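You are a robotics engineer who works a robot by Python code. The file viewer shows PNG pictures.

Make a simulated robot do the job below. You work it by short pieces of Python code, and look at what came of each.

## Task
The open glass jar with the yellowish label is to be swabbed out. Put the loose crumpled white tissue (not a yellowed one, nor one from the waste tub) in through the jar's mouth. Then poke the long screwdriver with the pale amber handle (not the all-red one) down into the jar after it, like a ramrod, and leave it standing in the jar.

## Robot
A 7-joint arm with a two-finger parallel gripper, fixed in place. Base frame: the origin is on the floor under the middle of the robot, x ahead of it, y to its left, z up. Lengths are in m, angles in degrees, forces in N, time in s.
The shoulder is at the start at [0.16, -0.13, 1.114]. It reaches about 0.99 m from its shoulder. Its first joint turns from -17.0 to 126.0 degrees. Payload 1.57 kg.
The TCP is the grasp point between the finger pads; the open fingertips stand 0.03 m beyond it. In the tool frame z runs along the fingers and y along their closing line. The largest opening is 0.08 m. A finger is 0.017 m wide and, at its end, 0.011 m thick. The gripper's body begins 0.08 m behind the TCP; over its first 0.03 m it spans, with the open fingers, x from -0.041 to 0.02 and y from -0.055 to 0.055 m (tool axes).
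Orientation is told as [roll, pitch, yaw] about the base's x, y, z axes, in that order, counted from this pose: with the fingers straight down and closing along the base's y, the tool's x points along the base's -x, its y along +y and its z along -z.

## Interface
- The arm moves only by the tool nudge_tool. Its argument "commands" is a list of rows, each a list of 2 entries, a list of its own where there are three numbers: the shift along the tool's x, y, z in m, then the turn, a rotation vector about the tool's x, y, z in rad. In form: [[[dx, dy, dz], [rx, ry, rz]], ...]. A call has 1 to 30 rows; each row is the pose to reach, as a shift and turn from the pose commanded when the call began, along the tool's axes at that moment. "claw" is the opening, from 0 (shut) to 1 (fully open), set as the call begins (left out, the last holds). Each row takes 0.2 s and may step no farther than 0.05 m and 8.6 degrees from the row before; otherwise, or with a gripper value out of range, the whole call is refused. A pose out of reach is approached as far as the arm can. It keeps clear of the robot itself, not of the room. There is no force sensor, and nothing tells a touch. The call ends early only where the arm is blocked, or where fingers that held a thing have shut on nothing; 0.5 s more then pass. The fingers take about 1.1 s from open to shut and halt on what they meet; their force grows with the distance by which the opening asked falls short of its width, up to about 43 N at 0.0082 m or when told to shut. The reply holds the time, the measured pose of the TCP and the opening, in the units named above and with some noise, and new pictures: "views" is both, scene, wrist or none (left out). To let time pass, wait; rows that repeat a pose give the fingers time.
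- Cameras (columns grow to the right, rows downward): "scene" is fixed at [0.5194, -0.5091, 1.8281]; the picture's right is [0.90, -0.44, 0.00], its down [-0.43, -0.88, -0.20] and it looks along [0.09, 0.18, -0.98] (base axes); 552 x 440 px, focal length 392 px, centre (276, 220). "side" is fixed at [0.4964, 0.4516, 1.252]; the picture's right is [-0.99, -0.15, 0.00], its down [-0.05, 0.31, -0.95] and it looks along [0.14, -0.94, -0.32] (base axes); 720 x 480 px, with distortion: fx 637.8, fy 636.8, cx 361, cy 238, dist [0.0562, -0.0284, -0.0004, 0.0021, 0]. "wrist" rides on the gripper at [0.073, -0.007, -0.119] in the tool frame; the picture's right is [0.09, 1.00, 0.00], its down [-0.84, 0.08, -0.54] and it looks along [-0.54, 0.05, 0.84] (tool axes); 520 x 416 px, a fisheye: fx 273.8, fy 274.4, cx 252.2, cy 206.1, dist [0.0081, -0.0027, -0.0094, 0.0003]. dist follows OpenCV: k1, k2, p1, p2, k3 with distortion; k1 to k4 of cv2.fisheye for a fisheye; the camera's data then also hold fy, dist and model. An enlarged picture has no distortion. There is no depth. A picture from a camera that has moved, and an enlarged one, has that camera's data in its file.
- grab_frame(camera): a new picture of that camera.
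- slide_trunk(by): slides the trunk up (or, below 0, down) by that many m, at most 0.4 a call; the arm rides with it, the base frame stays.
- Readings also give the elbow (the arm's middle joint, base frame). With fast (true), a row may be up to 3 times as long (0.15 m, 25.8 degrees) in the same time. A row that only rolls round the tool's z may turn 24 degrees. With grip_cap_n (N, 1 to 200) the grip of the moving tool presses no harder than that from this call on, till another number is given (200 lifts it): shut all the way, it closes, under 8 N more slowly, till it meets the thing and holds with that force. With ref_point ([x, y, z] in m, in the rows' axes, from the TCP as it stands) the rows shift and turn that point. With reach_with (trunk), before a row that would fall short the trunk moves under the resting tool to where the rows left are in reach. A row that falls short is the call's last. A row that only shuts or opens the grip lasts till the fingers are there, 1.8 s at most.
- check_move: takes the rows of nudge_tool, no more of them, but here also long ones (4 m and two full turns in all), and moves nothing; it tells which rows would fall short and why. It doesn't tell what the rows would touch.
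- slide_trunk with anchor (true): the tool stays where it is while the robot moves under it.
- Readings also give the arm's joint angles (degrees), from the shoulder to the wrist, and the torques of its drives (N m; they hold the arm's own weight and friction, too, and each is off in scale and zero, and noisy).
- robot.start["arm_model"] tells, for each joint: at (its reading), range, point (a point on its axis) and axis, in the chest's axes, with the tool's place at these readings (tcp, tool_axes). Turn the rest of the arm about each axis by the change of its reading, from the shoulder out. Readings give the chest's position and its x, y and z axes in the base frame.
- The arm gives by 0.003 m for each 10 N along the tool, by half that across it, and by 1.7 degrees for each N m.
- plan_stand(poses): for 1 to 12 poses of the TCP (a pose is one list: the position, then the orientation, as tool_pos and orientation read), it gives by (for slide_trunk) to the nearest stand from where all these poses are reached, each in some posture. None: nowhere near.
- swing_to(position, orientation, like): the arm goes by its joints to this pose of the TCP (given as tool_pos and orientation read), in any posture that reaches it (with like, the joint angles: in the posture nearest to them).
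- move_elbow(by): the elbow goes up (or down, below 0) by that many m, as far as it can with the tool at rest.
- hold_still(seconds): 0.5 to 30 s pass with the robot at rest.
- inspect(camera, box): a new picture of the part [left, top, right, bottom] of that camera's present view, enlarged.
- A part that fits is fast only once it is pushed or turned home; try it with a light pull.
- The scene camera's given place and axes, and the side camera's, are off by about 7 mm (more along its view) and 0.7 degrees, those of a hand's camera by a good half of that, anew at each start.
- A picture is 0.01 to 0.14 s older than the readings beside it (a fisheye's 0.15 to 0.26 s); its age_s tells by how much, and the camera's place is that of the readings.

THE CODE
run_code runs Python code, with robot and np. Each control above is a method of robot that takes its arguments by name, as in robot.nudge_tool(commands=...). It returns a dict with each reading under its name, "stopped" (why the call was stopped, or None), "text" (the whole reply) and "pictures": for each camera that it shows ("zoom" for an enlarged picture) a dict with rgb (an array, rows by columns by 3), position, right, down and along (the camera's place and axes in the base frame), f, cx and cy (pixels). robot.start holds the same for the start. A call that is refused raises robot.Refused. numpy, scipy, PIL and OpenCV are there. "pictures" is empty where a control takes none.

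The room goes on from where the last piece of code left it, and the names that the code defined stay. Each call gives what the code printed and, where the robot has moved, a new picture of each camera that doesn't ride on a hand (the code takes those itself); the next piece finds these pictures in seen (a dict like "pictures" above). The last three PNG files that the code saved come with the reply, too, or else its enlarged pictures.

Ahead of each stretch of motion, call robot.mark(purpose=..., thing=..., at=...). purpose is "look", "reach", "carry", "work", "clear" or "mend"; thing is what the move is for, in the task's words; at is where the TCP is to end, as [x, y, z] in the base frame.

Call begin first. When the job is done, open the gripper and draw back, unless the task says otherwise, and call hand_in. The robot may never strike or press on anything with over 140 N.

Request:
begin()

```text
The code runs in /workdir/runs/start0.
t: 0.0
tool_pos: [0.7098, -0.0349, 1.1323]
orientation: [0.0, 0.0, 0.1]
gripper_width: 0.0802
joint angles: [-12.1, 26.0, -3.2, 86.5, 1.5, 67.5, 8.6]
joint torques: [-0.26, -19.99, -0.17, -8.19, -0.1, 0.02, 0.0]
elbow: [0.369, -0.0879, 1.4576]
trunk travel left (down, up): [-0.689, 0.101]
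chest position: [0.1604, 0.0002, 1.113]
chest axes: [[1.0, 0.0002, -0.0006], [-0.0002, 1.0, -0.0003], [0.0006, 0.0003, 1.0]]
at 0 s; pictures: scene, side
```

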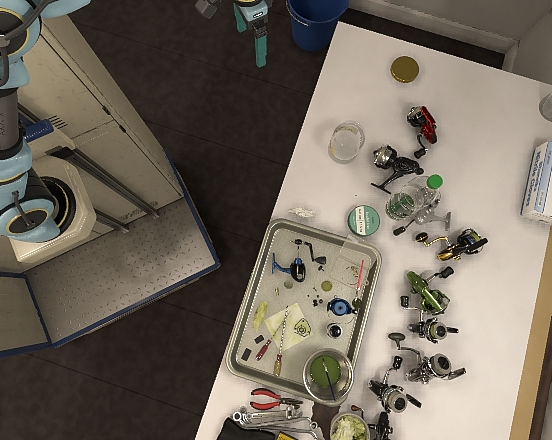

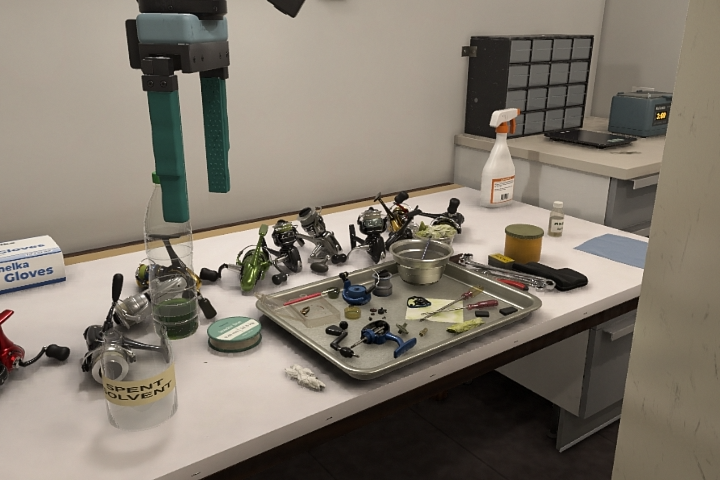

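```python
from PIL import Image
import cv2
print(robot.start.keys())
print(robot.start['arm_model'])
def save(p,name):
    Image.fromarray(np.asarray(p['rgb']).astype(np.uint8)).save(name)
def zoom(cam,box,name):
    r=robot.inspect(camera=cam,box=box); p=r['pictures']['zoom']; save(p,name); return p
z1=zoom('scene',[230,280,340,390],'z1.png')
z2=zoom('scene',[270,110,400,240],'z2.png')
z3=zoom('side',[80,290,260,450],'z3.png')
print({k:v for k,v in z1.items() if k!='rgb'}, z1['rgb'].shape)
```

```text
dict_keys(['stopped', 'text', 't', 'tool_pos', 'orientation', 'gripper_width', 'joint angles', 'joint torques', 'elbow', 'trunk travel left (down, up)', 'chest position', 'chest axes', 'pictures', 'arm_model'])
{'at': [-12.06, 26.04, -3.24, 86.49, 1.52, 67.51, 8.57], 'range': [[-15.0, 124.0], [-18.0, 155.0], [-147.0, 147.0], [2.0, 147.0], [-164.0, 164.0], [-115.0, 115.0], [-172.0, 172.0]], 'point': [[-0.0006, -0.1303, -0.0996], [-0.0006, -0.1303, 0.0004], [0.0512, -0.1193, 0.109], [0.2068, -0.0883, 0.3454], [0.3259, -0.0693, 0.3378], [0.5479, -0.0359, 0.245], [0.5479, -0.0359, 0.175]], 'axis': [[0.0006, 0.0003, -1.0], [-0.209, 0.9779, 0.0002], [0.4288, 0.0915, 0.8987], [-0.159, 0.987, -0.0246], [0.9139, 0.1377, -0.3819], [-0.1491, 0.9888, -0.0001], [0.0007, 0.0, -1.0]], 'slides': [False, False, False, False, False, False, False], 'tcp': [0.548, -0.0359, 0.02], 'tool_axes': [[-1.0, 0.0, -0.0007], [0.0, 1.0, 0.0], [0.0007, 0.0, -1.0]]}
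{'position': array([ 0.5194, -0.5091,  1.8281]), 'right': array([ 0.8978, -0.4404,  0.    ]), 'down': array([-0.431 , -0.8788, -0.2047]), 'along': array([ 0.0901,  0.1838, -0.9788]), 'f': 1567.1, 'cx': 240.0, 'cy': -240.0, 'age_s': 0.038} (440, 552, 3)
at 0 s; pictures: z1.png, z2.png, z3.png
```

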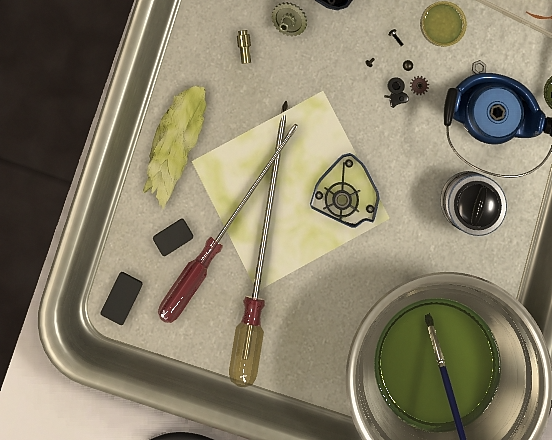

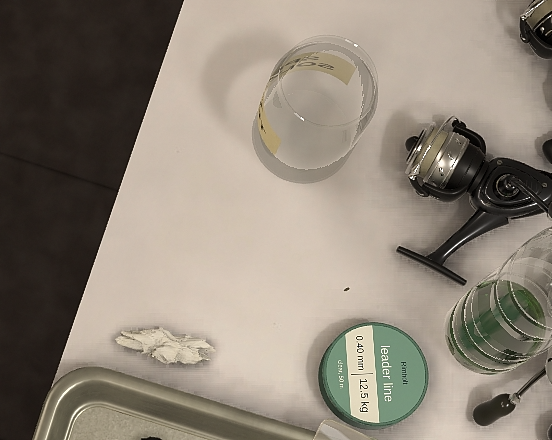

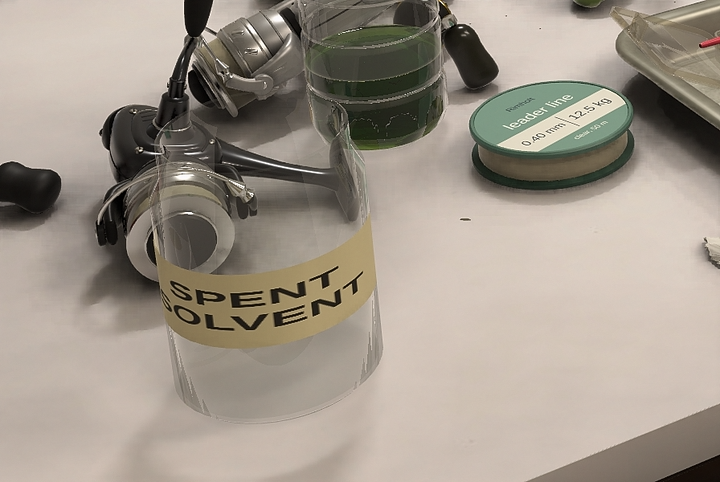

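```python
z4=zoom('scene',[262,298,312,338],'z4.png')
z5=zoom('side',[410,275,510,340],'z5.png')
z6=zoom('side',[265,350,345,405],'z6.png')
for z in (z4,z5,z6): print({k:v for k,v in z.items() if k!='rgb'}, z['rgb'].shape)
```

```text
{'position': array([ 0.5194, -0.5091,  1.8281]), 'right': array([ 0.8978, -0.4404,  0.    ]), 'down': array([-0.431 , -0.8788, -0.2047]), 'along': array([ 0.0901,  0.1838, -0.9788]), 'f': 4309.5, 'cx': 155.0, 'cy': -858.0, 'age_s': 0.038} (440, 552, 3)
{'position': array([0.4964, 0.4516, 1.252 ]), 'right': array([-0.9887, -0.15  ,  0.    ]), 'down': array([-0.0475,  0.3132, -0.9485]), 'along': array([ 0.1422, -0.9378, -0.3168]), 'f': 4616.8, 'cx': -353.7, 'cy': -261.7, 'age_s': 0.042} (482, 720, 3)
{'position': array([0.4964, 0.4516, 1.252 ]), 'right': array([-0.9887, -0.15  ,  0.    ]), 'down': array([-0.0475,  0.3132, -0.9485]), 'along': array([ 0.1422, -0.9378, -0.3168]), 'f': 5619.4, 'cx': 852.7, 'cy': -986.4, 'age_s': 0.042} (482, 720, 3)
at 0 s; pictures: z4.png, z5.png, z6.png
```

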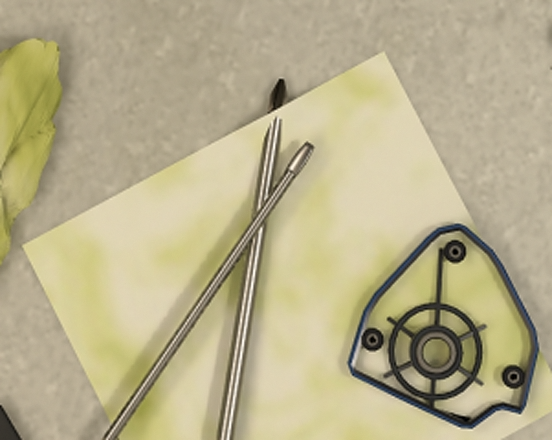

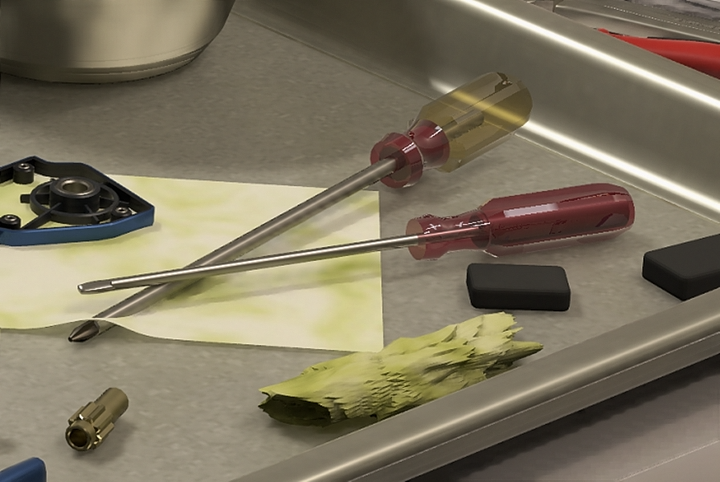

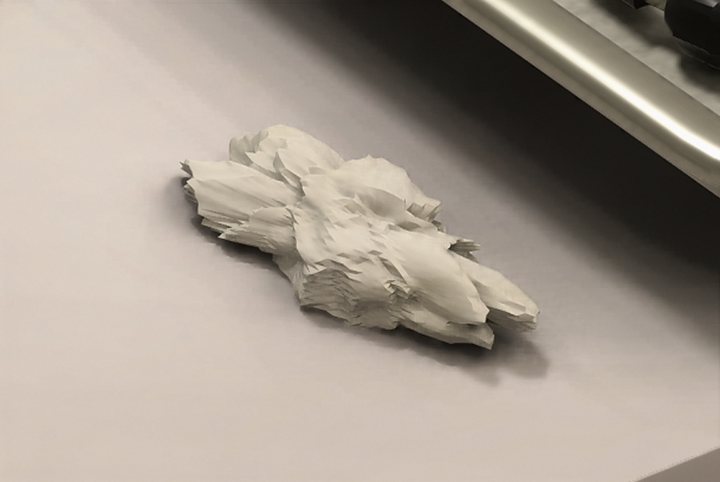

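```python
def ray(p,u,v):
    f=p['f']; fy=p.get('fy',f)
    x=(u-p['cx'])/f; y=(v-p['cy'])/fy
    if 'dist' in p and p['dist'] is not None:
        K=np.array([[f,0,p['cx']],[0,fy,p['cy']],[0,0,1.]])
        pts=np.array([[[u,v]]],float)
        if 'fish' in str(p.get('model','')):
            x,y=cv2.fisheye.undistortPoints(pts,K,np.array(p['dist'],float))[0,0]
        else:
            x,y=cv2.undistortPoints(pts,K,np.array(p['dist'],float))[0,0]
    d=np.array(p['right'])*x+np.array(p['down'])*y+np.array(p['along'])
    return np.array(p['position'],float), d/np.linalg.norm(d)
def tri(*rays):
    A=np.zeros((3,3));b=np.zeros(3)
    for o,d in rays:
        M=np.eye(3)-np.outer(d,d);A+=M;b+=M@o
    X=np.linalg.solve(A,b)
    return X,[np.linalg.norm(np.cross(X-o,d)) for o,d in rays]
def onz(p,u,v,z):
    o,d=ray(p,u,v); return o+d*(z-o[2])/d[2]
def proj(p,X):
    X=np.atleast_2d(np.array(X,float))-np.array(p['position'])
    c=np.stack([X@np.array(p['right']),X@np.array(p['down']),X@np.array(p['along'])],1)
    f=p['f']; fy=p.get('fy',f)
    K=np.array([[f,0,p['cx']],[0,fy,p['cy']],[0,0,1.]])
    if 'dist' in p and p['dist'] is not None:
        if 'fish' in str(p.get('model','')):
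            return cv2.fisheye.projectPoints(c[:,None,:],np.zeros(3),np.zeros(3),K,np.array(p['dist'],float))[0][:,0]
        return cv2.projectPoints(c,np.zeros(3),np.zeros(3),K,np.array(p['dist'],float))[0][:,0]
    return np.stack([f*c[:,0]/c[:,2]+p['cx'],fy*c[:,1]/c[:,2]+p['cy']],1)
np.set_printoptions(precision=4,suppress=True)
print('amber tip',tri(ray(z4,281,79),ray(z5,70,339)))
print('red tip',tri(ray(z4,310,145),ray(z5,79,289)))
print('amber collar',tri(ray(z1,254,298),ray(z5,390,165)))
print('amber end',tri(ray(z1,241,386),ray(z5,520,93)))
print('red collar',tri(ray(z1,216,241),ray(z5,414,240)))
print('red end',tri(ray(z1,165,320),ray(z5,632,205)))
print('paper corner',tri(ray(z1,193,159),ray(z5,383,351)))
print('brass',tri(ray(z1,244,45),ray(z5,98,418)))
z7=zoom('scene',[280,195,324,230],'z7.png')
z8=zoom('scene',[318,114,378,168],'z8.png')
z9=zoom('side',[90,310,190,380],'z9.png')
```

```text
amber tip (array([ 0.5439, -0.5297,  0.7777]), [np.float64(0.0012753151186473612), np.float64(0.0012753151186472049)])
red tip (array([ 0.5431, -0.5463,  0.7829]), [np.float64(0.00119322300541264), np.float64(0.0011932230054128037)])
amber collar (array([ 0.4706, -0.6305,  0.783 ]), [np.float64(0.0008877045843985752), np.float64(0.0008877045843986919)])
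amber end (array([ 0.4389, -0.6736,  0.7866]), [np.float64(0.0004785688412918206), np.float64(0.0004785688412916933)])
red collar (array([ 0.4645, -0.5887,  0.7818]), [np.float64(0.0012691157837442222), np.float64(0.0012691157837442255)])
red end (array([ 0.4127, -0.6177,  0.7816]), [np.float64(0.0003304469060059709), np.float64(0.00033044690600592553)])
paper corner (array([ 0.4724, -0.5364,  0.7767]), [np.float64(0.0005029702807454523), np.float64(0.0005029702807454442)])
brass (array([ 0.535 , -0.4855,  0.7801]), [np.float64(0.001164505771482054), np.float64(0.001164505771481881)])
at 0 s; pictures: z7.png, z8.png, z9.png
```

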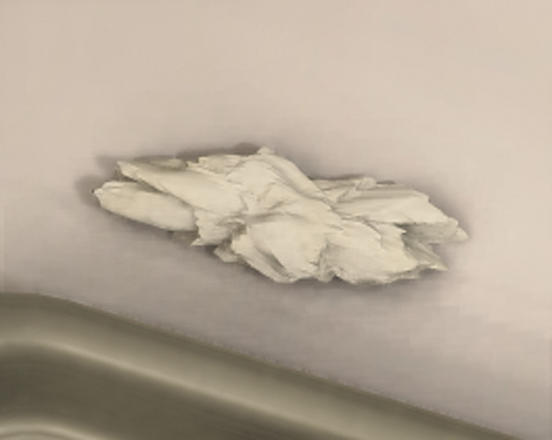

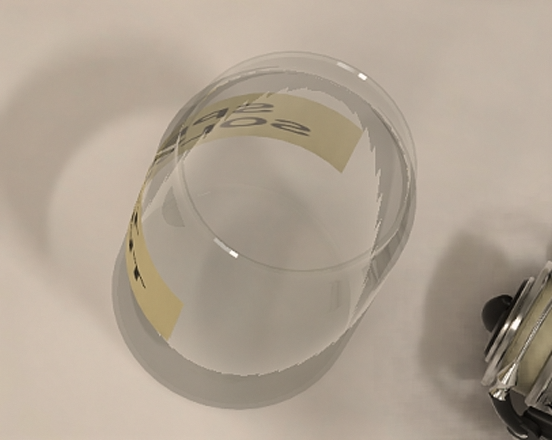

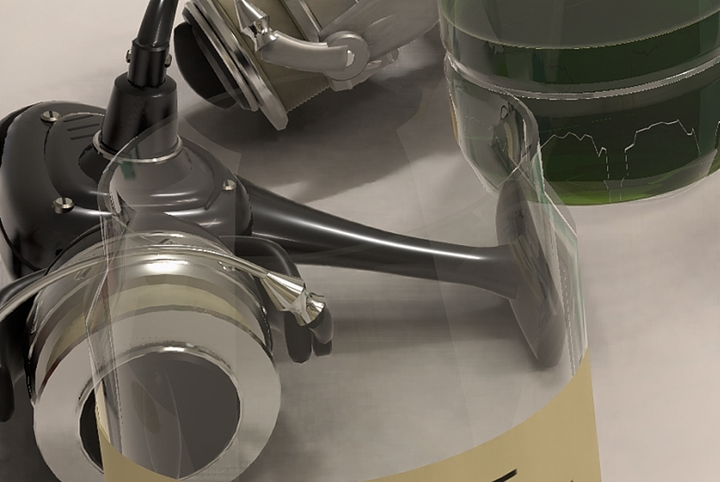

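```python
M,e=tri(ray(z8,296,161),ray(z9,318,158)); print('mouth',M,e)
print('mouth dia',np.linalg.norm(onz(z8,176,161,M[2])-onz(z8,416,161,M[2])))
print('tissue endA',tri(ray(z7,94,193),ray(z6,537,320)))
print('tissue endA2',tri(ray(z7,118,163),ray(z6,488,318)))
print('tissue endB',tri(ray(z7,467,236),ray(z6,181,164)))
print('speck',tri(ray(z2,346.5,289.5),ray(z3,465,219)))
w=robot.grab_frame(camera='wrist')['pictures']['wrist']; save(w,'w.png')
print({k:v for k,v in w.items() if k!='rgb'})
za=zoom('side',[120,60,270,240],'za.png')
zb=zoom('scene',[220,0,300,80],'zb.png')
```

```text
mouth [ 0.8791 -0.213   0.8888] [np.float64(0.0019215225348485018), np.float64(0.0019215225348484682)]
mouth dia 0.07562939084893106
tissue endA (array([ 0.6584, -0.3014,  0.7795]), [np.float64(0.002145555944916864), np.float64(0.0021455559449170014)])
tissue endA2 (array([ 0.6657, -0.2981,  0.7812]), [np.float64(0.0019302179983644004), np.float64(0.0019302179983643822)])
tissue endB (array([ 0.7279, -0.3454,  0.7759]), [np.float64(0.001973042122701791), np.float64(0.0019730421227017944)])
speck (array([ 0.8485, -0.3462,  0.7756]), [np.float64(0.002255568532634066), np.float64(0.0022555685326338185)])
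{'position': array([ 0.6368, -0.043 ,  1.2512]), 'right': array([-0.092 ,  0.9957, -0.0019]), 'down': array([0.8371, 0.0783, 0.5414]), 'along': array([ 0.5393,  0.0483, -0.8407]), 'f': 273.8, 'cx': 252.2, 'cy': 206.1, 'fy': 274.4, 'dist': array([ 0.0081, -0.0027, -0.0094,  0.0003]), 'model': 'fisheye', 'age_s': 0.245}
at 0 s; pictures: w.png, za.png, zb.png
```

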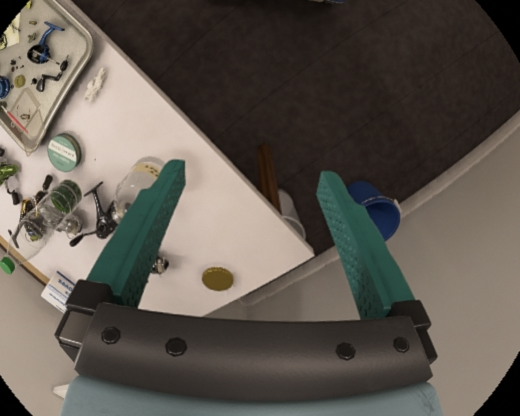

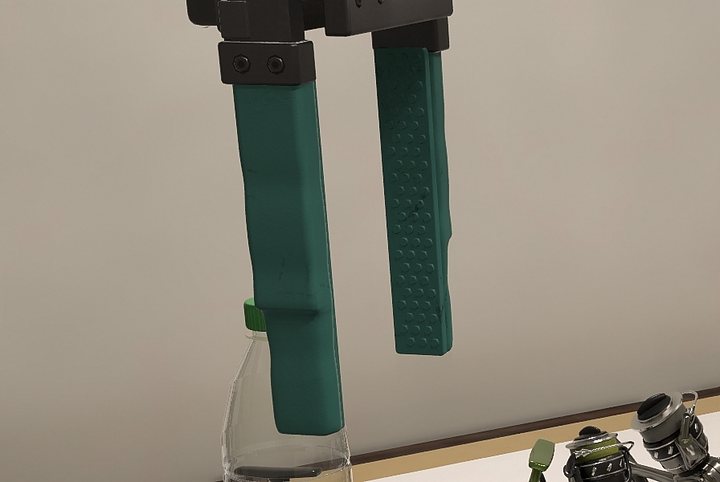

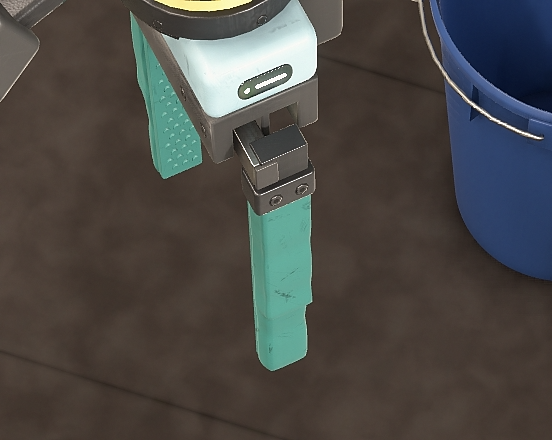

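```python
T=np.array(robot.start['tool_pos'])
for sy in (1,-1):
    P=[T+[sx*0.0085,sy*(0.04+t),-0.03] for t in (0,0.011) for sx in (1,-1)]
    print(sy,'side',proj(za,P).round(0).tolist(),'scene',proj(zb,P).round(0).tolist())
print(za['f'],zb['f'])
wa=zoom('wrist',[40,50,150,180],'wa.png')
wb=zoom('wrist',[100,140,200,230],'wb.png')
wc=zoom('wrist',[190,220,330,320],'wc.png')
print({k:v for k,v in wa.items() if k!='rgb'})
```

```text
1 side [[279.0, 448.0], [335.0, 450.0], [262.0, 459.0], [319.0, 462.0]] scene [[239.0, 191.0], [198.0, 209.0], [226.0, 169.0], [186.0, 186.0]]
-1 side [[384.0, 377.0], [433.0, 379.0], [396.0, 368.0], [444.0, 370.0]] scene [[330.0, 360.0], [289.0, 378.0], [343.0, 384.0], [302.0, 402.0]]
1714.3 2154.7
{'position': array([ 0.6368, -0.043 ,  1.2512]), 'right': array([-0.092 ,  0.9957, -0.0019]), 'down': array([0.8371, 0.0783, 0.5414]), 'along': array([ 0.5393,  0.0483, -0.8407]), 'f': 677.4, 'cx': 785.6, 'cy': 582.1, 'age_s': 0.245}
at 0 s; pictures: wa.png, wb.png, wc.png
```

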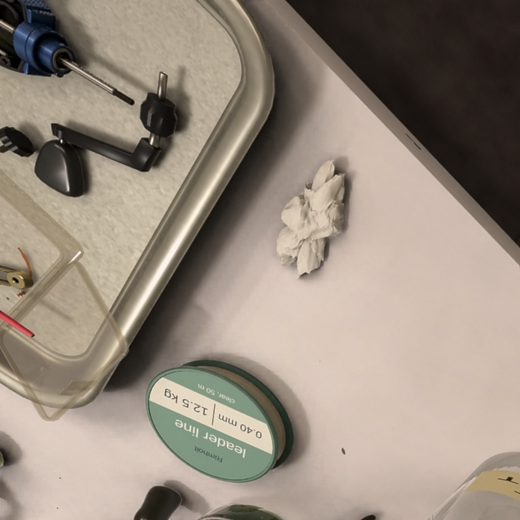

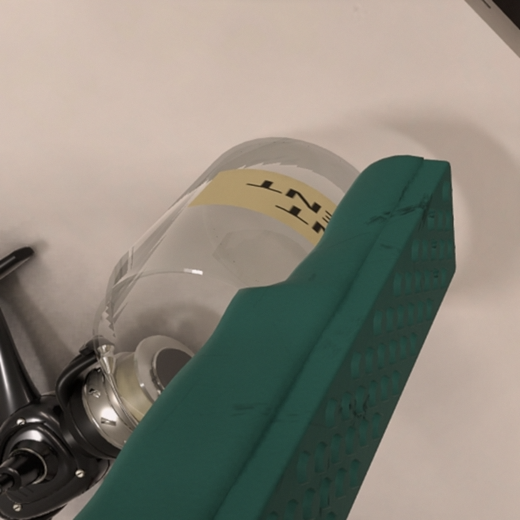

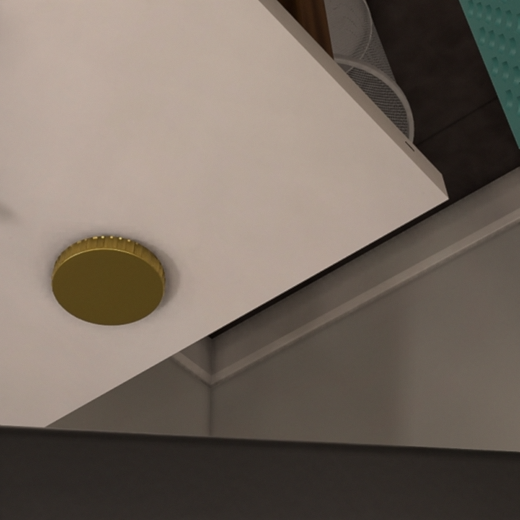

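```python
zc=zoom('scene',[320,10,430,98],'zc.png')
wd=zoom('wrist',[150,130,360,240],'wd.png')
zd=zoom('scene',[262,195,392,300],'zd.png')
```

```text
at 0 s; pictures: zc.png, wd.png, zd.png
```

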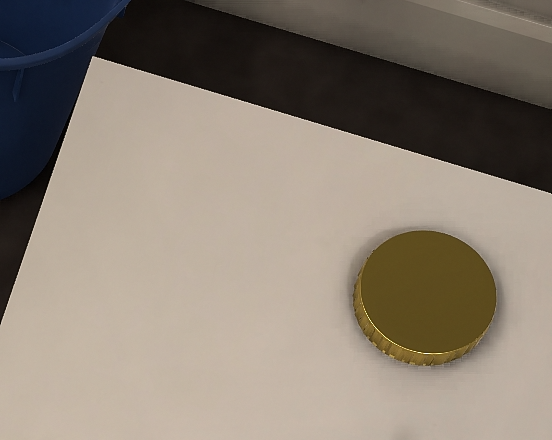

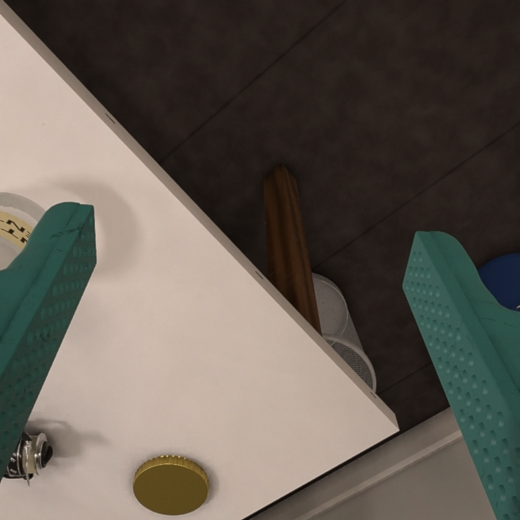

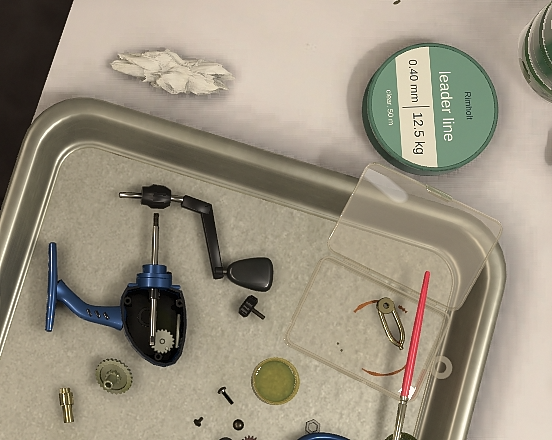

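```python
ze=zoom('side',[250,270,430,390],'ze.png')
zf=zoom('side',[170,390,350,480],'zf.png')
we=zoom('wrist',[0,10,100,130],'we.png')
```

```text
at 0 s; pictures: ze.png, zf.png, we.png
```

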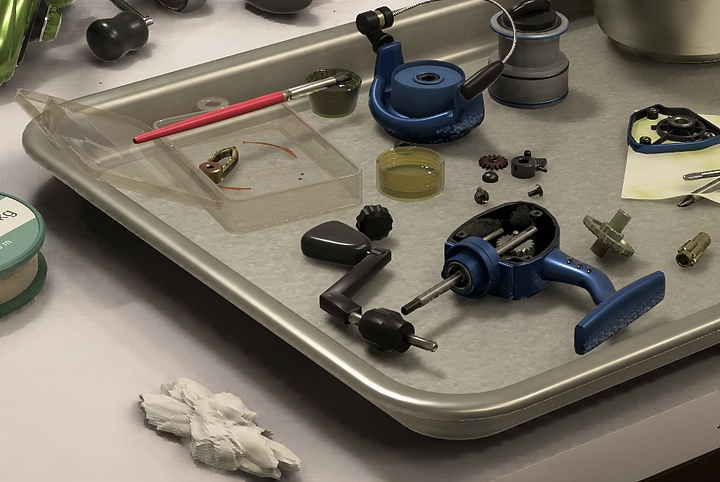

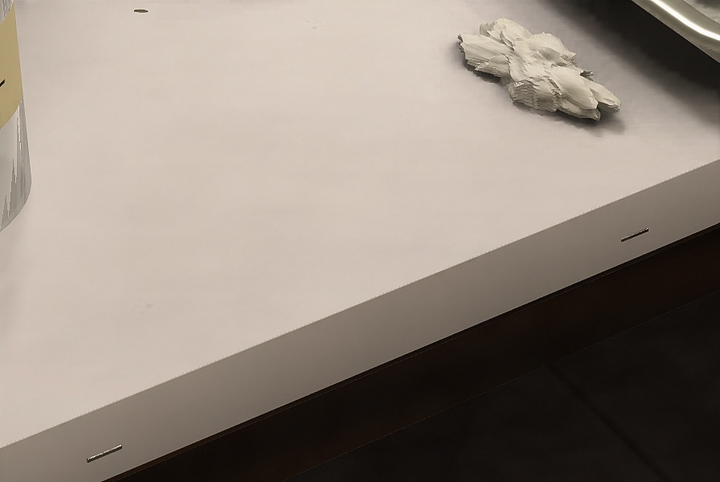

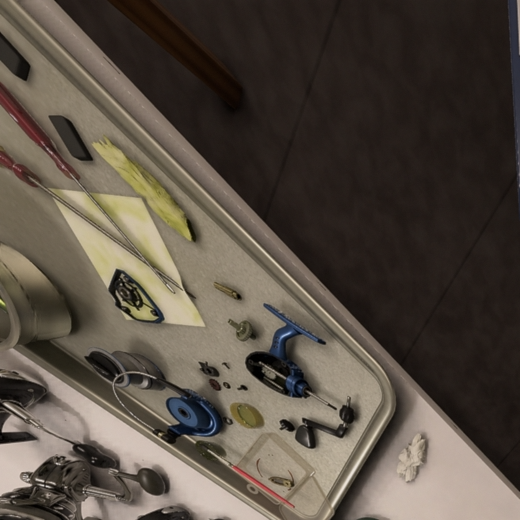

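```python
from scipy.spatial.transform import Rotation as Rot, Slerp
from scipy.optimize import least_squares
R0=np.diag([-1.,1,-1])
def Rof(o): return Rot.from_euler('xyz',o,degrees=True).as_matrix()@R0
def oof(R): return Rot.from_matrix(R@R0).as_euler('xyz',degrees=True)
def camname(p):
    if np.allclose(p['position'],[0.5194,-0.5091,1.8281],atol=1e-3): return 0
    if np.allclose(p['position'],[0.4964,0.4516,1.252],atol=1e-3): return 1
    return 2
def corr(p,x=None):
    x=CAL if x is None else x
    c=x[camname(p)*6:camname(p)*6+6]
    A=np.stack([p['right'],p['down'],p['along']],1)
    q={k:v for k,v in p.items()}
    q['position']=np.array(p['position'])+A@c[:3]
    A2=A@Rot.from_rotvec(c[3:]).as_matrix()
    q['right'],q['down'],q['along']=A2.T
    return q
Rs=Rof(robot.start['orientation'])
def tp(T,R,v): return T+R@np.array(v)
known=[(za,(395,352),tp(T,Rs,[-.0085,-.04,.03])),(za,(443,354),tp(T,Rs,[.0085,-.04,.03])),
(zb,(201,163),tp(T,Rs,[-.0085,.04,.03])),(zb,(164,179),tp(T,Rs,[.0085,.04,.03])),
(wd,(93,205),tp(T,Rs,[.0085,-.04,.03])),(wd,(96,262),tp(T,Rs,[-.0085,-.04,.03])),
(wd,(416,231),tp(T,Rs,[.0085,.04,.03])),(wd,(402,287),tp(T,Rs,[-.0085,.04,.03]))]
ties={
'ambertip':[(z4,281,79),(z5,70,339),(we,196,297)],
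'redtip':[(z4,310,145),(z5,79,289),(we,174,292)],
'ambercollar':[(z1,254,298),(z5,390,165),(we,37,183)],
'redcollar':[(z1,216,241),(z5,414,240),(we,77,179)],
'paper1':[(z4,22,245),(z5,383,351),(we,142,197)],
'paper2':[(z4,385,51),(ze,622,198),(we,205,326)],
'speck':[(z2,346.5,289.5),(z3,465,219),(wa,343.5,451)],
'corner':[(zc,93,56),(wc,448,198)],
'lid':[(zc,429,292),(wc,108,287)],
'shaft':[(zd,156.5,213),(ze,404,310),(wa,133,102)],
'crank':[(zd,119,195),(ze,436,347),(wa,163,72)],
'brush':[(zd,427.5,271),(ze,134,140),(wa,33,335)],
'staple1':[(zf,634,235),(wa,413,140)],
'staple2':[(zf,104,453),(wd,110,118)],
}
def fit(verbose=True):
    names=list(ties)
    X0=[tri(*[ray(*o) for o in ties[n]])[0] for n in names]
    sig=np.array(([.005,.005,.009]+[np.radians(.6)]*3)*2+[.003,.003,.005]+[np.radians(.35)]*3)
    def ang(p,u,v,X,x):
        q=corr(p,x); o,d=ray(q,u,v); dist=np.linalg.norm(X-o)
        return np.cross(d,X-o),dist
    def res(x):
        r=[x[:18]/sig]
        for p,(u,v),X in known:
            e,dist=ang(p,u,v,X,x); r.append(e/0.001)
        for i,n in enumerate(names):
            X=x[18+3*i:21+3*i]
            for p,u,v in ties[n]:
                e,dist=ang(p,u,v,X,x); r.append(e/0.0007)
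        i,j=names.index('speck'),names.index('corner')
        r.append([(x[20+3*i]-x[20+3*j])/0.001])
        return np.concatenate(r)
    s=least_squares(res,np.concatenate([np.zeros(18)]+X0),loss='soft_l1',f_scale=2,x_scale=0.01)
    C=np.linalg.inv(s.jac.T@s.jac); sd=np.sqrt(np.diag(C))
    if verbose:
        print('cost',s.cost); print((s.x[:18]/sig).reshape(3,6).round(2))
        print('known',[round(np.linalg.norm(ang(p,u,v,X,s.x)[0])*1000,1) for p,(u,v),X in known])
        for i,n in enumerate(names):
            X=s.x[18+3*i:21+3*i]
            print(n,X,sd[18+3*i:21+3*i],[round(float(np.linalg.norm(ang(p,u,v,X,s.x)[0]))*1000,1) for p,u,v in ties[n]])
    return s.x[:18]
CAL=fit()
def T3(*obs): 
    X,e=tri(*[ray(corr(p),u,v) for p,u,v in obs]); return X,np.array(e)
print('mouth',T3((z8,296,161),(z9,318,158)))
print('tA',T3((z7,94,193),(z6,537,320),(wa,331,160)))
print('tA2',T3((z7,118,163),(z6,488,318),(wa,343,175)))
print('tB',T3((z7,467,236),(z6,181,164),(wa,299,277)))
print('amber end',T3((z1,241,386),(z5,520,93)))
```

```text
cost 14.037236861135495
[[ 0.28  0.3  -0.26 -0.98  1.42 -0.01]
 [-0.29  0.52  0.59 -0.77 -0.49 -0.43]
 [ 0.42 -0.52  1.01  0.42  0.09  0.12]]
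known [np.float64(0.5), np.float64(0.2), np.float64(0.7), np.float64(0.7), np.float64(0.7), np.float64(0.3), np.float64(0.5), np.float64(0.4)]
ambertip [ 0.5524 -0.5494  0.7563] [0.0029 0.005  0.0045] [0.3, 0.3, 0.6]
redtip [ 0.5515 -0.5663  0.7617] [0.0029 0.0051 0.0045] [0.4, 0.4, 0.7]
ambercollar [ 0.4785 -0.6526  0.7606] [0.0035 0.006  0.0047] [0.8, 0.6, 1.4]
redcollar [ 0.4721 -0.6096  0.76  ] [0.0034 0.0056 0.0046] [0.9, 0.4, 1.1]
paper1 [ 0.4786 -0.5566  0.7554] [0.0032 0.0051 0.0045] [0.4, 0.3, 0.7]
paper2 [ 0.5778 -0.555   0.7556] [0.0028 0.005  0.0045] [0.7, 0.7, 0.8]
speck [ 0.8644 -0.363   0.753 ] [0.0027 0.0033 0.0043] [0.4, 0.1, 0.3]
corner [1.0841 0.1549 0.7531] [0.0041 0.0028 0.0044] [0.2, 0.2]
lid [ 1.1856 -0.0826  0.7643] [0.005  0.0024 0.0049] [0.0, 0.0]
shaft [ 0.6503 -0.4206  0.7663] [0.0023 0.0038 0.0041] [0.2, 0.2, 0.2]
crank [ 0.6341 -0.3991  0.7638] [0.0022 0.0036 0.0041] [0.1, 0.1, 0.2]
brush [ 0.7886 -0.5321  0.7773] [0.0028 0.0047 0.0043] [0.1, 0.1, 0.1]
staple1 [ 0.6557 -0.2767  0.7355] [0.002  0.0028 0.0042] [0.4, 0.4]
staple2 [ 0.7884 -0.143   0.7365] [0.002  0.002  0.0042] [0.1, 0.1]
mouth (array([ 0.8941, -0.2262,  0.8705]), array([0.0003, 0.0003]))
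tA (array([ 0.6693, -0.3175,  0.7589]), array([0.0003, 0.0003, 0.0006]))
tA2 (array([ 0.6767, -0.3132,  0.76  ]), array([0.0004, 0.0007, 0.001 ]))
tB (array([ 0.7405, -0.3615,  0.7537]), array([0.0005, 0.0007, 0.001 ]))
amber end (array([ 0.4456, -0.6965,  0.7648]), array([0.0009, 0.0009]))
at 0 s; pictures: none, as the robot has not moved
```

```python
c7=corr(z7)
outl=[(94,193),(118,163),(200,157),(265,148),(320,180),(370,178),(428,195),(467,236),(445,268),(375,284),(280,282),(220,258),(192,243),(130,220)]
O=np.array([onz(c7,u,v,0.760) for u,v in outl])
cen=O.mean(0); u_,s_,vt=np.linalg.svd(O[:,:2]-cen[:2]); ax=vt[0]*np.sign(vt[0][0]); nx=np.array([-ax[1],ax[0]])
print(cen,np.degrees(np.arctan2(ax[1],ax[0])))
print(np.c_[(O[:,:2]-cen[:2])@ax,(O[:,:2]-cen[:2])@nx])
rim=np.array([onz(c7,u,v,0.778) for u,v in [(100,305),(300,368),(500,432)]])
print('rim',np.c_[(rim[:,:2]-cen[:2])@ax,(rim[:,:2]-cen[:2])@nx])
sc=robot.start['pictures']['scene']; sd=robot.start['pictures']['side']
print('bottle cap',T3((sc,435,181),(sd,160,174)))
print('reel knob',T3((sc,419,169),(sd,118,276)))
print('bowl',T3((sc,327,376),(sd,421,249)))
print('tissue top',T3((z7,285,240),(z6,372,165)),T3((z7,265,148),(z6,300,305)))
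AM=robot.start['arm_model']
def fk(q,chest=None):
    R=np.eye(3);t=np.zeros(3);pts=[]
    for i in range(7):
        a=np.array(AM['axis'][i]);p=np.array(AM['point'][i])
        pts.append(R@p+t)
        Ri=Rot.from_rotvec(a/np.linalg.norm(a)*np.radians(q[i]-AM['at'][i])).as_matrix()
        t=t+R@(p-Ri@p);R=R@Ri
    c=np.array(robot.start['chest position'] if chest is None else chest)
    return R@np.array(AM['tcp'])+t+c, R@np.array(AM['tool_axes']).T, np.array(pts)+c
rg=np.array(AM['range'])
def ik(P,R,q0,chest=None):
    def r(q):
        p,Rq,_=fk(q,chest)
        return np.concatenate([(p-P)*1000,Rot.from_matrix(Rq.T@R).as_rotvec()*300,(q-q0)*0.01])
    s=least_squares(r,np.clip(q0,rg[:,0]+.1,rg[:,1]-.1),bounds=(rg[:,0],rg[:,1]))
    return s.x,np.linalg.norm(s.fun[:6])
q0=np.array(robot.start['joint angles'])
print('z of pitch+20',Rof([0,20,0])[:,2])
for P,o in [([.71,-.342,.785],[0,15,-36]),([.875,-.215,.905],[0,-55,-25]),([.455,-.685,.785],[0,-20,54]),([.88,-.21,1.04],[0,70,130]),([.88,-.21,.92],[0,70,130])]:
    q0,e=ik(np.array(P),Rof(o),q0); print(P,o,q0.round(0),round(e,2),fk(q0)[2][3])
```

```text
[ 0.7038 -0.34    0.76  ] -33.8472410290507
[[-0.0415 -0.0007]
 [-0.0371  0.0069]
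 [-0.019   0.0107]
 [-0.0049  0.0147]
 [ 0.0082  0.0091]
 [ 0.0192  0.0111]
 [ 0.0325  0.0089]
 [ 0.0422  0.0008]
 [ 0.0382 -0.0071]
 [ 0.0231 -0.0128]
 [ 0.0021 -0.0152]
 [-0.0118 -0.0116]
 [-0.0184 -0.009 ]
 [-0.0328 -0.0057]]
rim [[-0.0373 -0.0295]
 [ 0.0077 -0.0375]
 [ 0.0525 -0.0457]]
bottle cap (array([ 0.9483, -0.4468,  1.0226]), array([0.0009, 0.0009]))
reel knob (array([ 1.005 , -0.3896,  0.8747]), array([0.0001, 0.0001]))
bowl (array([ 0.5635, -0.7412,  0.8188]), array([0.0018, 0.0018]))
tissue top (array([ 0.7022, -0.3466,  0.7664]), array([0.0009, 0.0009])) (array([ 0.7095, -0.3238,  0.7532]), array([0.0004, 0.0004]))
z of pitch+20 [-0.342   0.     -0.9397]
[0.71, -0.342, 0.785] [0, 15, -36] [19. 66. -7. 74. 12. 56.  6.] 0.0 [ 0.5211 -0.2562  1.2453]
[0.875, -0.215, 0.905] [0, -55, -25] [-15.  55. -22.  99.  28. -22.   4.] 0.0 [ 0.5016 -0.0536  1.3162]
[0.455, -0.685, 0.785] [0, -20, 54] [ 37.  91. -73.  67. -88. -92.  21.] 0.0 [ 0.4568 -0.4044  1.0935]
[0.88, -0.21, 1.04] [0, 70, 130] [-15.  48. -10.  91. -96.  48. -43.] 0.01 [ 0.4751 -0.053   1.3552]
[0.88, -0.21, 0.92] [0, 70, 130] [ -15.   61.  -11.   88. -102.   50.  -30.] 0.0 [ 0.5191 -0.0412  1.2771]
at 0 s; pictures: none, as the robot has not moved
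```

```python
cmdP=np.array(robot.start['tool_pos']); cmdR=Rof([0,0,0]); last=robot.start
def path(wps,v=0.035,w=6.0,blend=0.25,ease=True):
    # wps: list of (P,R); flowing path from the commanded pose, v m and w deg per row at most
    Ps=[cmdP]+[np.array(p,float) for p,_ in wps]; Rl=Rot.from_matrix([cmdR]+[r for _,r in wps])
    seg=[max(np.linalg.norm(Ps[i+1]-Ps[i])/v,np.degrees((Rl[i].inv()*Rl[i+1]).magnitude())/w,1e-3) for i in range(len(wps))]
    S=np.r_[0,np.cumsum(seg)]; L=S[-1]; sl=Slerp(S,Rl); Ps=np.array(Ps)
    n=int(np.ceil(L))+(2 if ease else 0)
    wt=np.ones(n)
    if ease:
        wt=np.minimum(1,np.minimum(np.arange(1,n+1),np.arange(n,0,-1))/3.)
        while wt.sum()<L: 
            n+=1; wt=np.minimum(1,np.minimum(np.arange(1,n+1),np.arange(n,0,-1))/3.)
    ss=np.minimum(np.cumsum(wt)/wt.sum()*L,L)
    out=[]
    for s in ss:
        h=min(blend*4,s,L-s); k=np.clip(s+np.linspace(-h,h,9),0,L)
        P=np.array([np.interp(k,S,Ps[:,j]).mean() for j in range(3)])
        out.append((P,sl(k).mean().as_matrix()))
    return out
def rows(poses): return [[(cmdR.T@(P-cmdP)).tolist(),Rot.from_matrix(cmdR.T@R).as_rotvec().tolist()] for P,R in poses]
def run(poses,**kw):
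    global cmdP,cmdR,last
    assert len(poses)<=30,len(poses)
    r=robot.nudge_tool(commands=rows(poses),**kw); last=r
    cmdP,cmdR=poses[-1]
    ep=np.array(r['tool_pos'])-cmdP; er=np.degrees(Rot.from_matrix(cmdR.T@Rof(r['orientation'])).magnitude())
    print('n',len(poses),'stopped',r['stopped'],'pos',r['tool_pos'],'ori',r['orientation'],'w',r['gripper_width'],'err',ep,round(er,2))
    print(' q',r['joint angles'],'tq',r['joint torques'],'chest',r['chest position'],'elbow',r['elbow'])
    return r
def chk(poses): print(robot.check_move(commands=rows(poses))['text'])
ax3=np.r_[ax,0]; nx3=np.r_[nx,0]
Rg=Rof([0,15,-36])
tipc=np.array([cen[0],cen[1],0.757])+0.008*ax3-0.001*nx3
Pg=tipc-0.03*Rg[:,2]
Ppre=Pg-0.065*Rg[:,2]
pp=path([(Ppre-0.05*Rg[:,2],Rg),(Ppre,Rg)],v=0.04)
chk(pp)
robot.mark(purpose='reach',thing='loose crumpled white tissue',at=Pg.tolist())
r=run(pp,claw=0.56,views='wrist')
w1=r['pictures']['wrist']; save(w1,'w1.png')
w1a=zoom('wrist',[180,70,320,200],'w1a.png')
w1b=zoom('wrist',[60,20,260,260],'w1b.png')
```

```text
every row is in reach
n 14 stopped None pos [0.7286, -0.3602, 0.8522] ori [-0.1, 15.0, -36.3] w 0.0452 err [-0.0012 -0.0005  0.0034] 0.29
 q [21.3, 61.5, -3.6, 69.0, 7.0, 64.4, 8.9] tq [-0.25, -27.78, -0.21, -6.66, -0.02, 0.21, -0.08] chest [0.1615, 0.0007, 1.1132] elbow [0.5097, -0.2692, 1.2744]
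at 4 s; pictures: scene, side, w1.png, w1a.png, w1b.png
```

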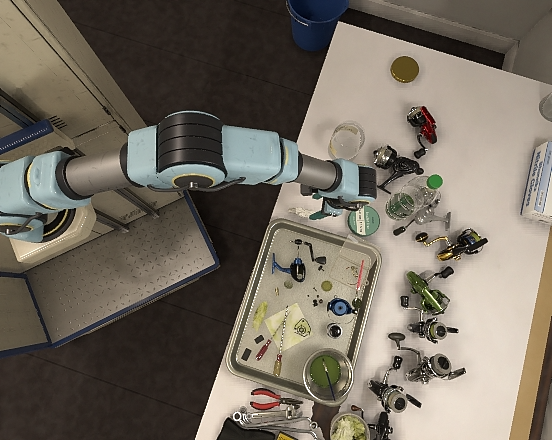

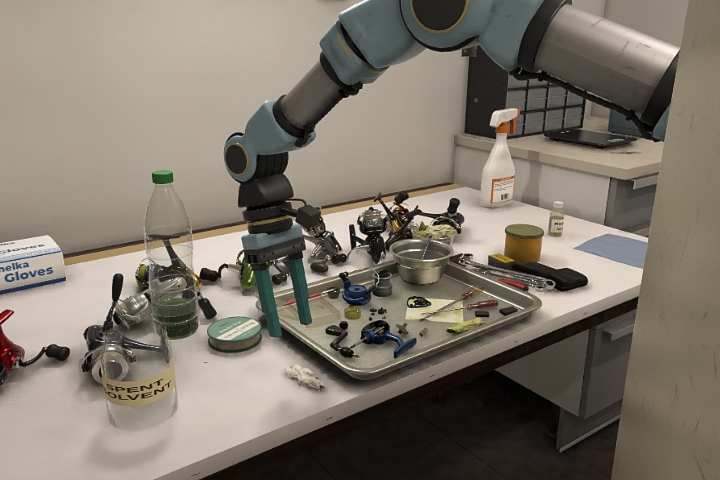

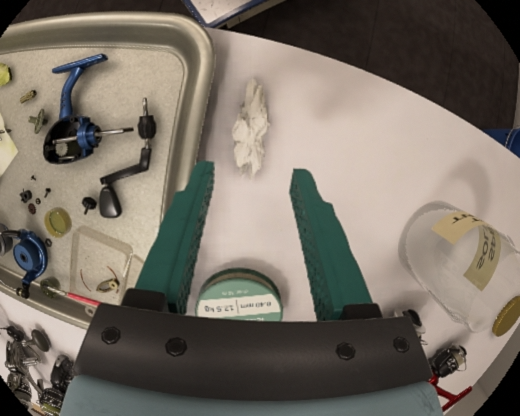

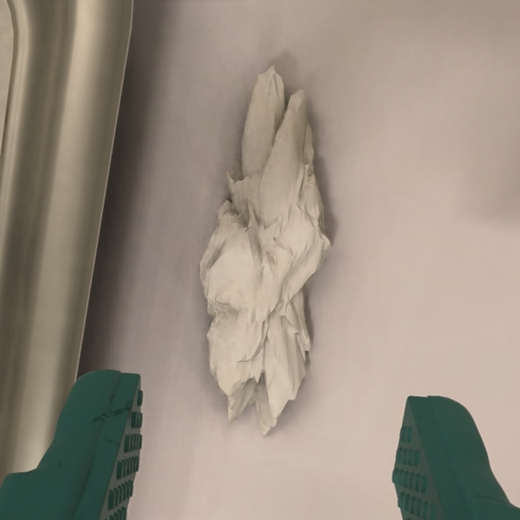

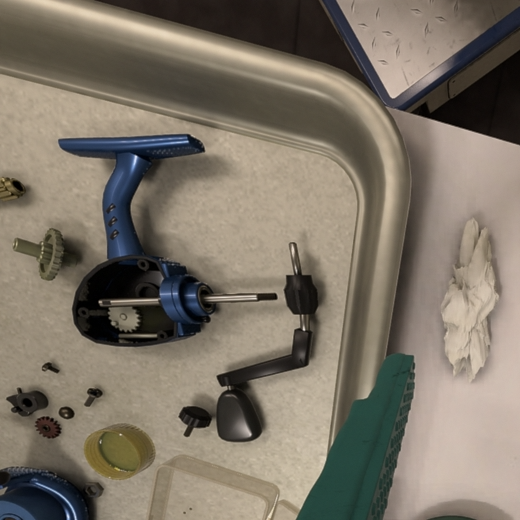

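```python
g=robot.grab_frame(camera='wrist'); print(g['text']); print(g['pictures']['wrist']['position'],w1['position'],w1a['position'],w1b['position'])
s1=zoom('side',[240,270,340,400],'s1.png')
s2=zoom('scene',[290,180,360,236],'s2.png')
w1c=zoom('wrist',[390,190,520,345],'w1c.png')
ties['tA']=[(z7,94,193),(z6,537,320),(wa,331,160),(w1a,272,66)]
ties['tB']=[(z7,467,236),(z6,181,164),(wa,299,277),(w1a,265,436)]
ties['shaft'].append((w1b,277,296)); ties['crank'].append((w1b,292,242))
CAL=fit()
```

```text
taken
[ 0.6935 -0.3419  0.9866] [ 0.6935 -0.3419  0.9866] [ 0.6935 -0.3419  0.9866] [ 0.6935 -0.3419  0.9866]
cost 16.906377672570805
[[ 0.29  0.24 -0.28 -1.04  1.31  0.21]
 [-0.51  0.47  0.51 -0.78 -0.27 -0.59]
 [ 0.48 -0.42  0.98  0.72 -0.08  0.39]]
known [np.float64(0.5), np.float64(0.2), np.float64(0.7), np.float64(0.7), np.float64(0.6), np.float64(0.4), np.float64(0.6), np.float64(0.5)]
ambertip [ 0.5506 -0.549   0.7568] [0.0011 0.0013 0.0028] [0.4, 0.3, 0.6]
redtip [ 0.5497 -0.566   0.7623] [0.0011 0.0014 0.0028] [0.4, 0.4, 0.8]
ambercollar [ 0.4766 -0.652   0.7614] [0.0014 0.0017 0.0031] [0.8, 0.6, 1.4]
redcollar [ 0.4703 -0.609   0.7608] [0.0013 0.0016 0.003 ] [0.9, 0.4, 1.1]
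paper1 [ 0.4769 -0.5561  0.7561] [0.0012 0.0014 0.0028] [0.4, 0.3, 0.8]
paper2 [ 0.5761 -0.5547  0.7561] [0.0011 0.0014 0.0029] [0.7, 0.7, 0.8]
speck [ 0.8631 -0.3634  0.7527] [0.0011 0.0011 0.0026] [0.4, 0.1, 0.3]
corner [1.0837 0.1541 0.7528] [0.0027 0.002  0.0027] [0.2, 0.2]
lid [ 1.1848 -0.0835  0.7636] [0.0028 0.0016 0.0033] [0.0, 0.0]
shaft [ 0.6489 -0.4204  0.7666] [0.0008 0.0009 0.0024] [0.3, 0.2, 0.0, 0.2]
crank [ 0.6327 -0.3989  0.7642] [0.0008 0.0008 0.0023] [0.0, 0.2, 0.3, 0.1]
brush [ 0.787  -0.5322  0.7773] [0.0011 0.0014 0.0028] [0.1, 0.2, 0.2]
staple1 [ 0.6545 -0.2767  0.7356] [0.0009 0.0015 0.0026] [0.4, 0.4]
staple2 [ 0.7875 -0.1432  0.7361] [0.0013 0.0012 0.0026] [0.1, 0.1]
tA [ 0.6679 -0.3173  0.7591] [0.0007 0.0007 0.0022] [0.2, 0.4, 0.7, 0.2]
tB [ 0.7392 -0.3619  0.7536] [0.0008 0.0008 0.0024] [0.1, 0.6, 1.2, 0.4]
at 4 s; pictures: s1.png, s2.png, w1c.png
```

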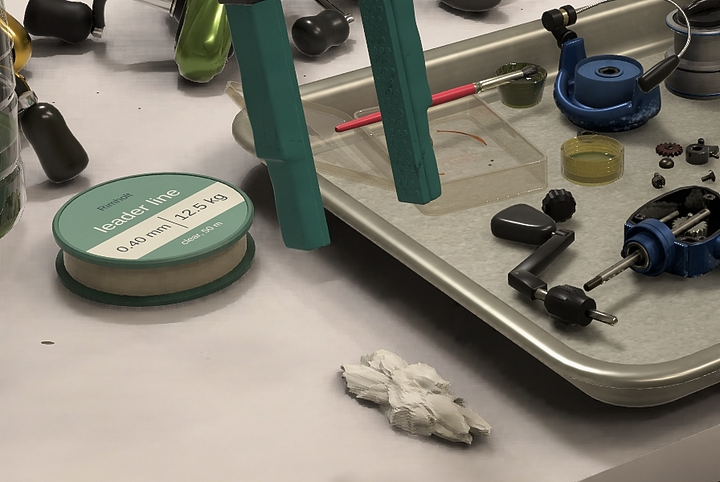

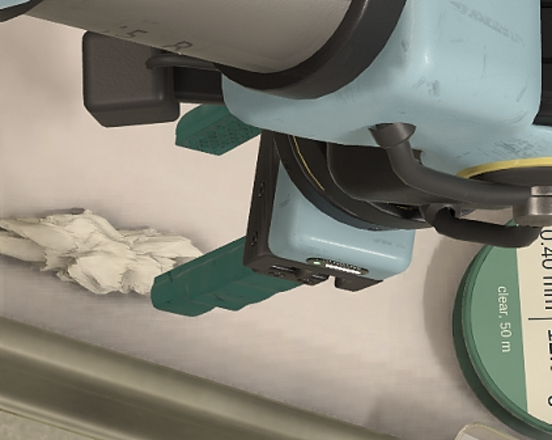

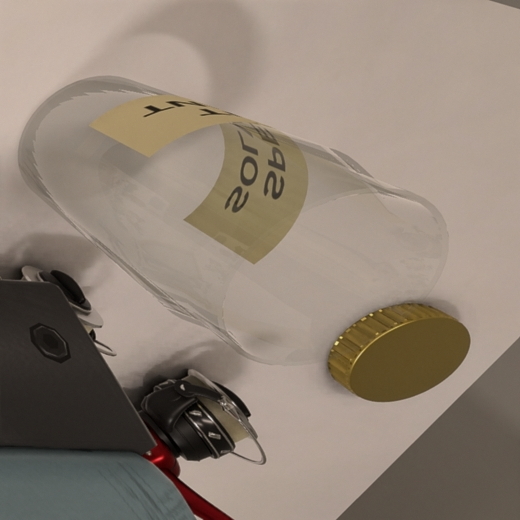

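```python
T1=np.array(last['tool_pos']);R1=Rof(last['orientation']);h=last['gripper_width']/2
newk=[(s1,(397,196),tp(T1,R1,[-.0085,-h,.03])),(s1,(428,204),tp(T1,R1,[.0085,-h,.03])),
(s2,(182,146),tp(T1,R1,[.0085,h,.03])),(s2,(219,155),tp(T1,R1,[-.0085,h,.03])),
(w1a,(140,374),tp(T1,R1,[.0085,-h,.03])),(w1a,(408,396),tp(T1,R1,[.0085,h,.03]))]
for p,uv,X in newk: print(uv,proj(corr(p),X).round(1))
known+=newk
ties['speck'].append((s1,47.5,343)); ties['lid'].append((w1c,409,359))
CAL=fit()
c7=corr(z7); O=np.array([onz(c7,u,v,0.760) for u,v in outl]); cen=O.mean(0); print(cen)
print(onz(corr(w1a),200,265,0.760),onz(corr(w1a),330,243,0.756),onz(corr(w1a),207,335,0.760),onz(corr(w1a),309,340,0.758))
```

```text
(397, 196) [[403.1 201.9]]
(428, 204) [[429.7 205.4]]
(182, 146) [[172.4 157.1]]
(219, 155) [[219.  168.6]]
(140, 374) [[127.3 364. ]]
(408, 396) [[390.4 386.6]]
cost 34.007373200140734
[[ 0.36  0.49 -0.51 -1.09  1.18  0.45]
 [-0.91  0.16  0.43 -1.08  0.1  -0.51]
 [ 0.1  -0.55  1.08  0.83 -0.11  1.03]]
known [np.float64(0.8), np.float64(0.4), np.float64(1.0), np.float64(0.8), np.float64(1.0), np.float64(1.5), np.float64(0.9), np.float64(0.9), np.float64(1.2), np.float64(1.2), np.float64(3.0), np.float64(2.7), np.float64(1.7), np.float64(2.3)]
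ambertip [ 0.5483 -0.5505  0.7539] [0.0008 0.0011 0.0015] [0.3, 0.3, 0.6]
redtip [ 0.5473 -0.5675  0.7592] [0.0009 0.0012 0.0016] [0.3, 0.4, 0.7]
ambercollar [ 0.4736 -0.6538  0.758 ] [0.0011 0.0014 0.0018] [0.8, 0.7, 1.4]
redcollar [ 0.4675 -0.6106  0.7576] [0.001  0.0013 0.0017] [1.0, 0.4, 1.1]
paper1 [ 0.4742 -0.5574  0.7531] [0.0009 0.0012 0.0016] [0.4, 0.4, 0.7]
paper2 [ 0.5738 -0.5563  0.7531] [0.0008 0.0011 0.0016] [0.7, 0.7, 0.8]
speck [ 0.8621 -0.3648  0.7504] [0.0008 0.0009 0.0013] [0.4, 0.2, 0.2, 0.3]
corner [1.0846 0.1531 0.7509] [0.0023 0.0014 0.0016] [0.6, 0.6]
lid [ 1.1834 -0.0854  0.7636] [0.0018 0.0012 0.0017] [0.6, 0.3, 0.6]
shaft [ 0.6473 -0.4215  0.7641] [0.0006 0.0007 0.0013] [0.2, 0.3, 0.0, 0.3]
crank [ 0.6311 -0.3998  0.7618] [0.0006 0.0007 0.0012] [0.1, 0.1, 0.3, 0.2]
brush [ 0.7854 -0.5341  0.7745] [0.0008 0.0011 0.0014] [0.2, 0.2, 0.2]
staple1 [ 0.6534 -0.2774  0.7335] [0.0008 0.0015 0.0019] [0.5, 0.5]
staple2 [ 0.7873 -0.144   0.7344] [0.0011 0.0011 0.002 ] [0.3, 0.3]
tA [ 0.6668 -0.318   0.757 ] [0.0006 0.0006 0.0012] [0.4, 0.4, 0.8, 0.4]
tB [ 0.7381 -0.363   0.7514] [0.0006 0.0007 0.0013] [0.3, 0.6, 1.1, 0.7]
[ 0.7007 -0.3413  0.76  ]
[ 0.6944 -0.3541  0.76  ] [ 0.7062 -0.3254  0.756 ] [ 0.7088 -0.3614  0.76  ] [ 0.7229 -0.3412  0.758 ]
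at 4 s; pictures: none, as the robot has not moved
```

```python
A0=np.stack([w['right'],w['down'],w['along']],1)
print(Rs.T@A0, Rs.T@(w['position']-T))
A1=np.stack([w1['right'],w1['down'],w1['along']],1)
print(R1.T@A1, R1.T@(w1['position']-T1))
Ac=R0.T@A0; pc=R0.T@(w['position']-T)
def toolfromcam(p):
    A=np.stack([p['right'],p['down'],p['along']],1); R=Rot.from_matrix(A@Ac.T).as_matrix(); return p['position']-R@pc,R
P_,R_=toolfromcam(w1); print(P_,oof(R_),cmdP)
print(fk(last['joint angles'],last['chest position'])[0],oof(fk(last['joint angles'])[1]),last['chest axes'])
print(last['text'])
```

```text
[[ 0.0903 -0.8372 -0.5394]
 [ 0.9959  0.0768  0.0474]
 [ 0.0019 -0.5414  0.8407]] [ 0.073  -0.008  -0.1189]
[[ 0.0951 -0.8363 -0.5402]
 [ 0.9955  0.0795  0.0523]
 [-0.0008 -0.5427  0.8399]] [ 0.0726 -0.0062 -0.1197]
[ 0.7306 -0.3587  0.8529] [  0.1071  14.9308 -36.1129] [ 0.7298 -0.3597  0.8488]
[ 0.7292 -0.3597  0.8527] [ -0.0929  14.9495 -36.1798] [[1.0, 0.0, -0.0006], [0.0, 1.0, 0.0001], [0.0006, -0.0001, 1.0]]
t: 3.8
tool_pos: [0.7286, -0.3602, 0.8522]
orientation: [-0.1, 15.0, -36.3]
gripper_width: 0.0452
joint angles: [21.3, 61.5, -3.6, 69.0, 7.0, 64.4, 8.9]
joint torques: [-0.25, -27.78, -0.21, -6.66, -0.02, 0.21, -0.08]
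elbow: [0.5097, -0.2692, 1.2744]
joints allow a turn about the tool's z of: [190.0, -210.0]
trunk travel left (down, up): [-0.689, 0.101]
chest position: [0.1615, 0.0007, 1.1132]
chest axes: [[1.0, 0.0, -0.0006], [0.0, 1.0, 0.0001], [0.0006, -0.0001, 1.0]]
at 4 s; pictures: none, as the robot has not moved
```

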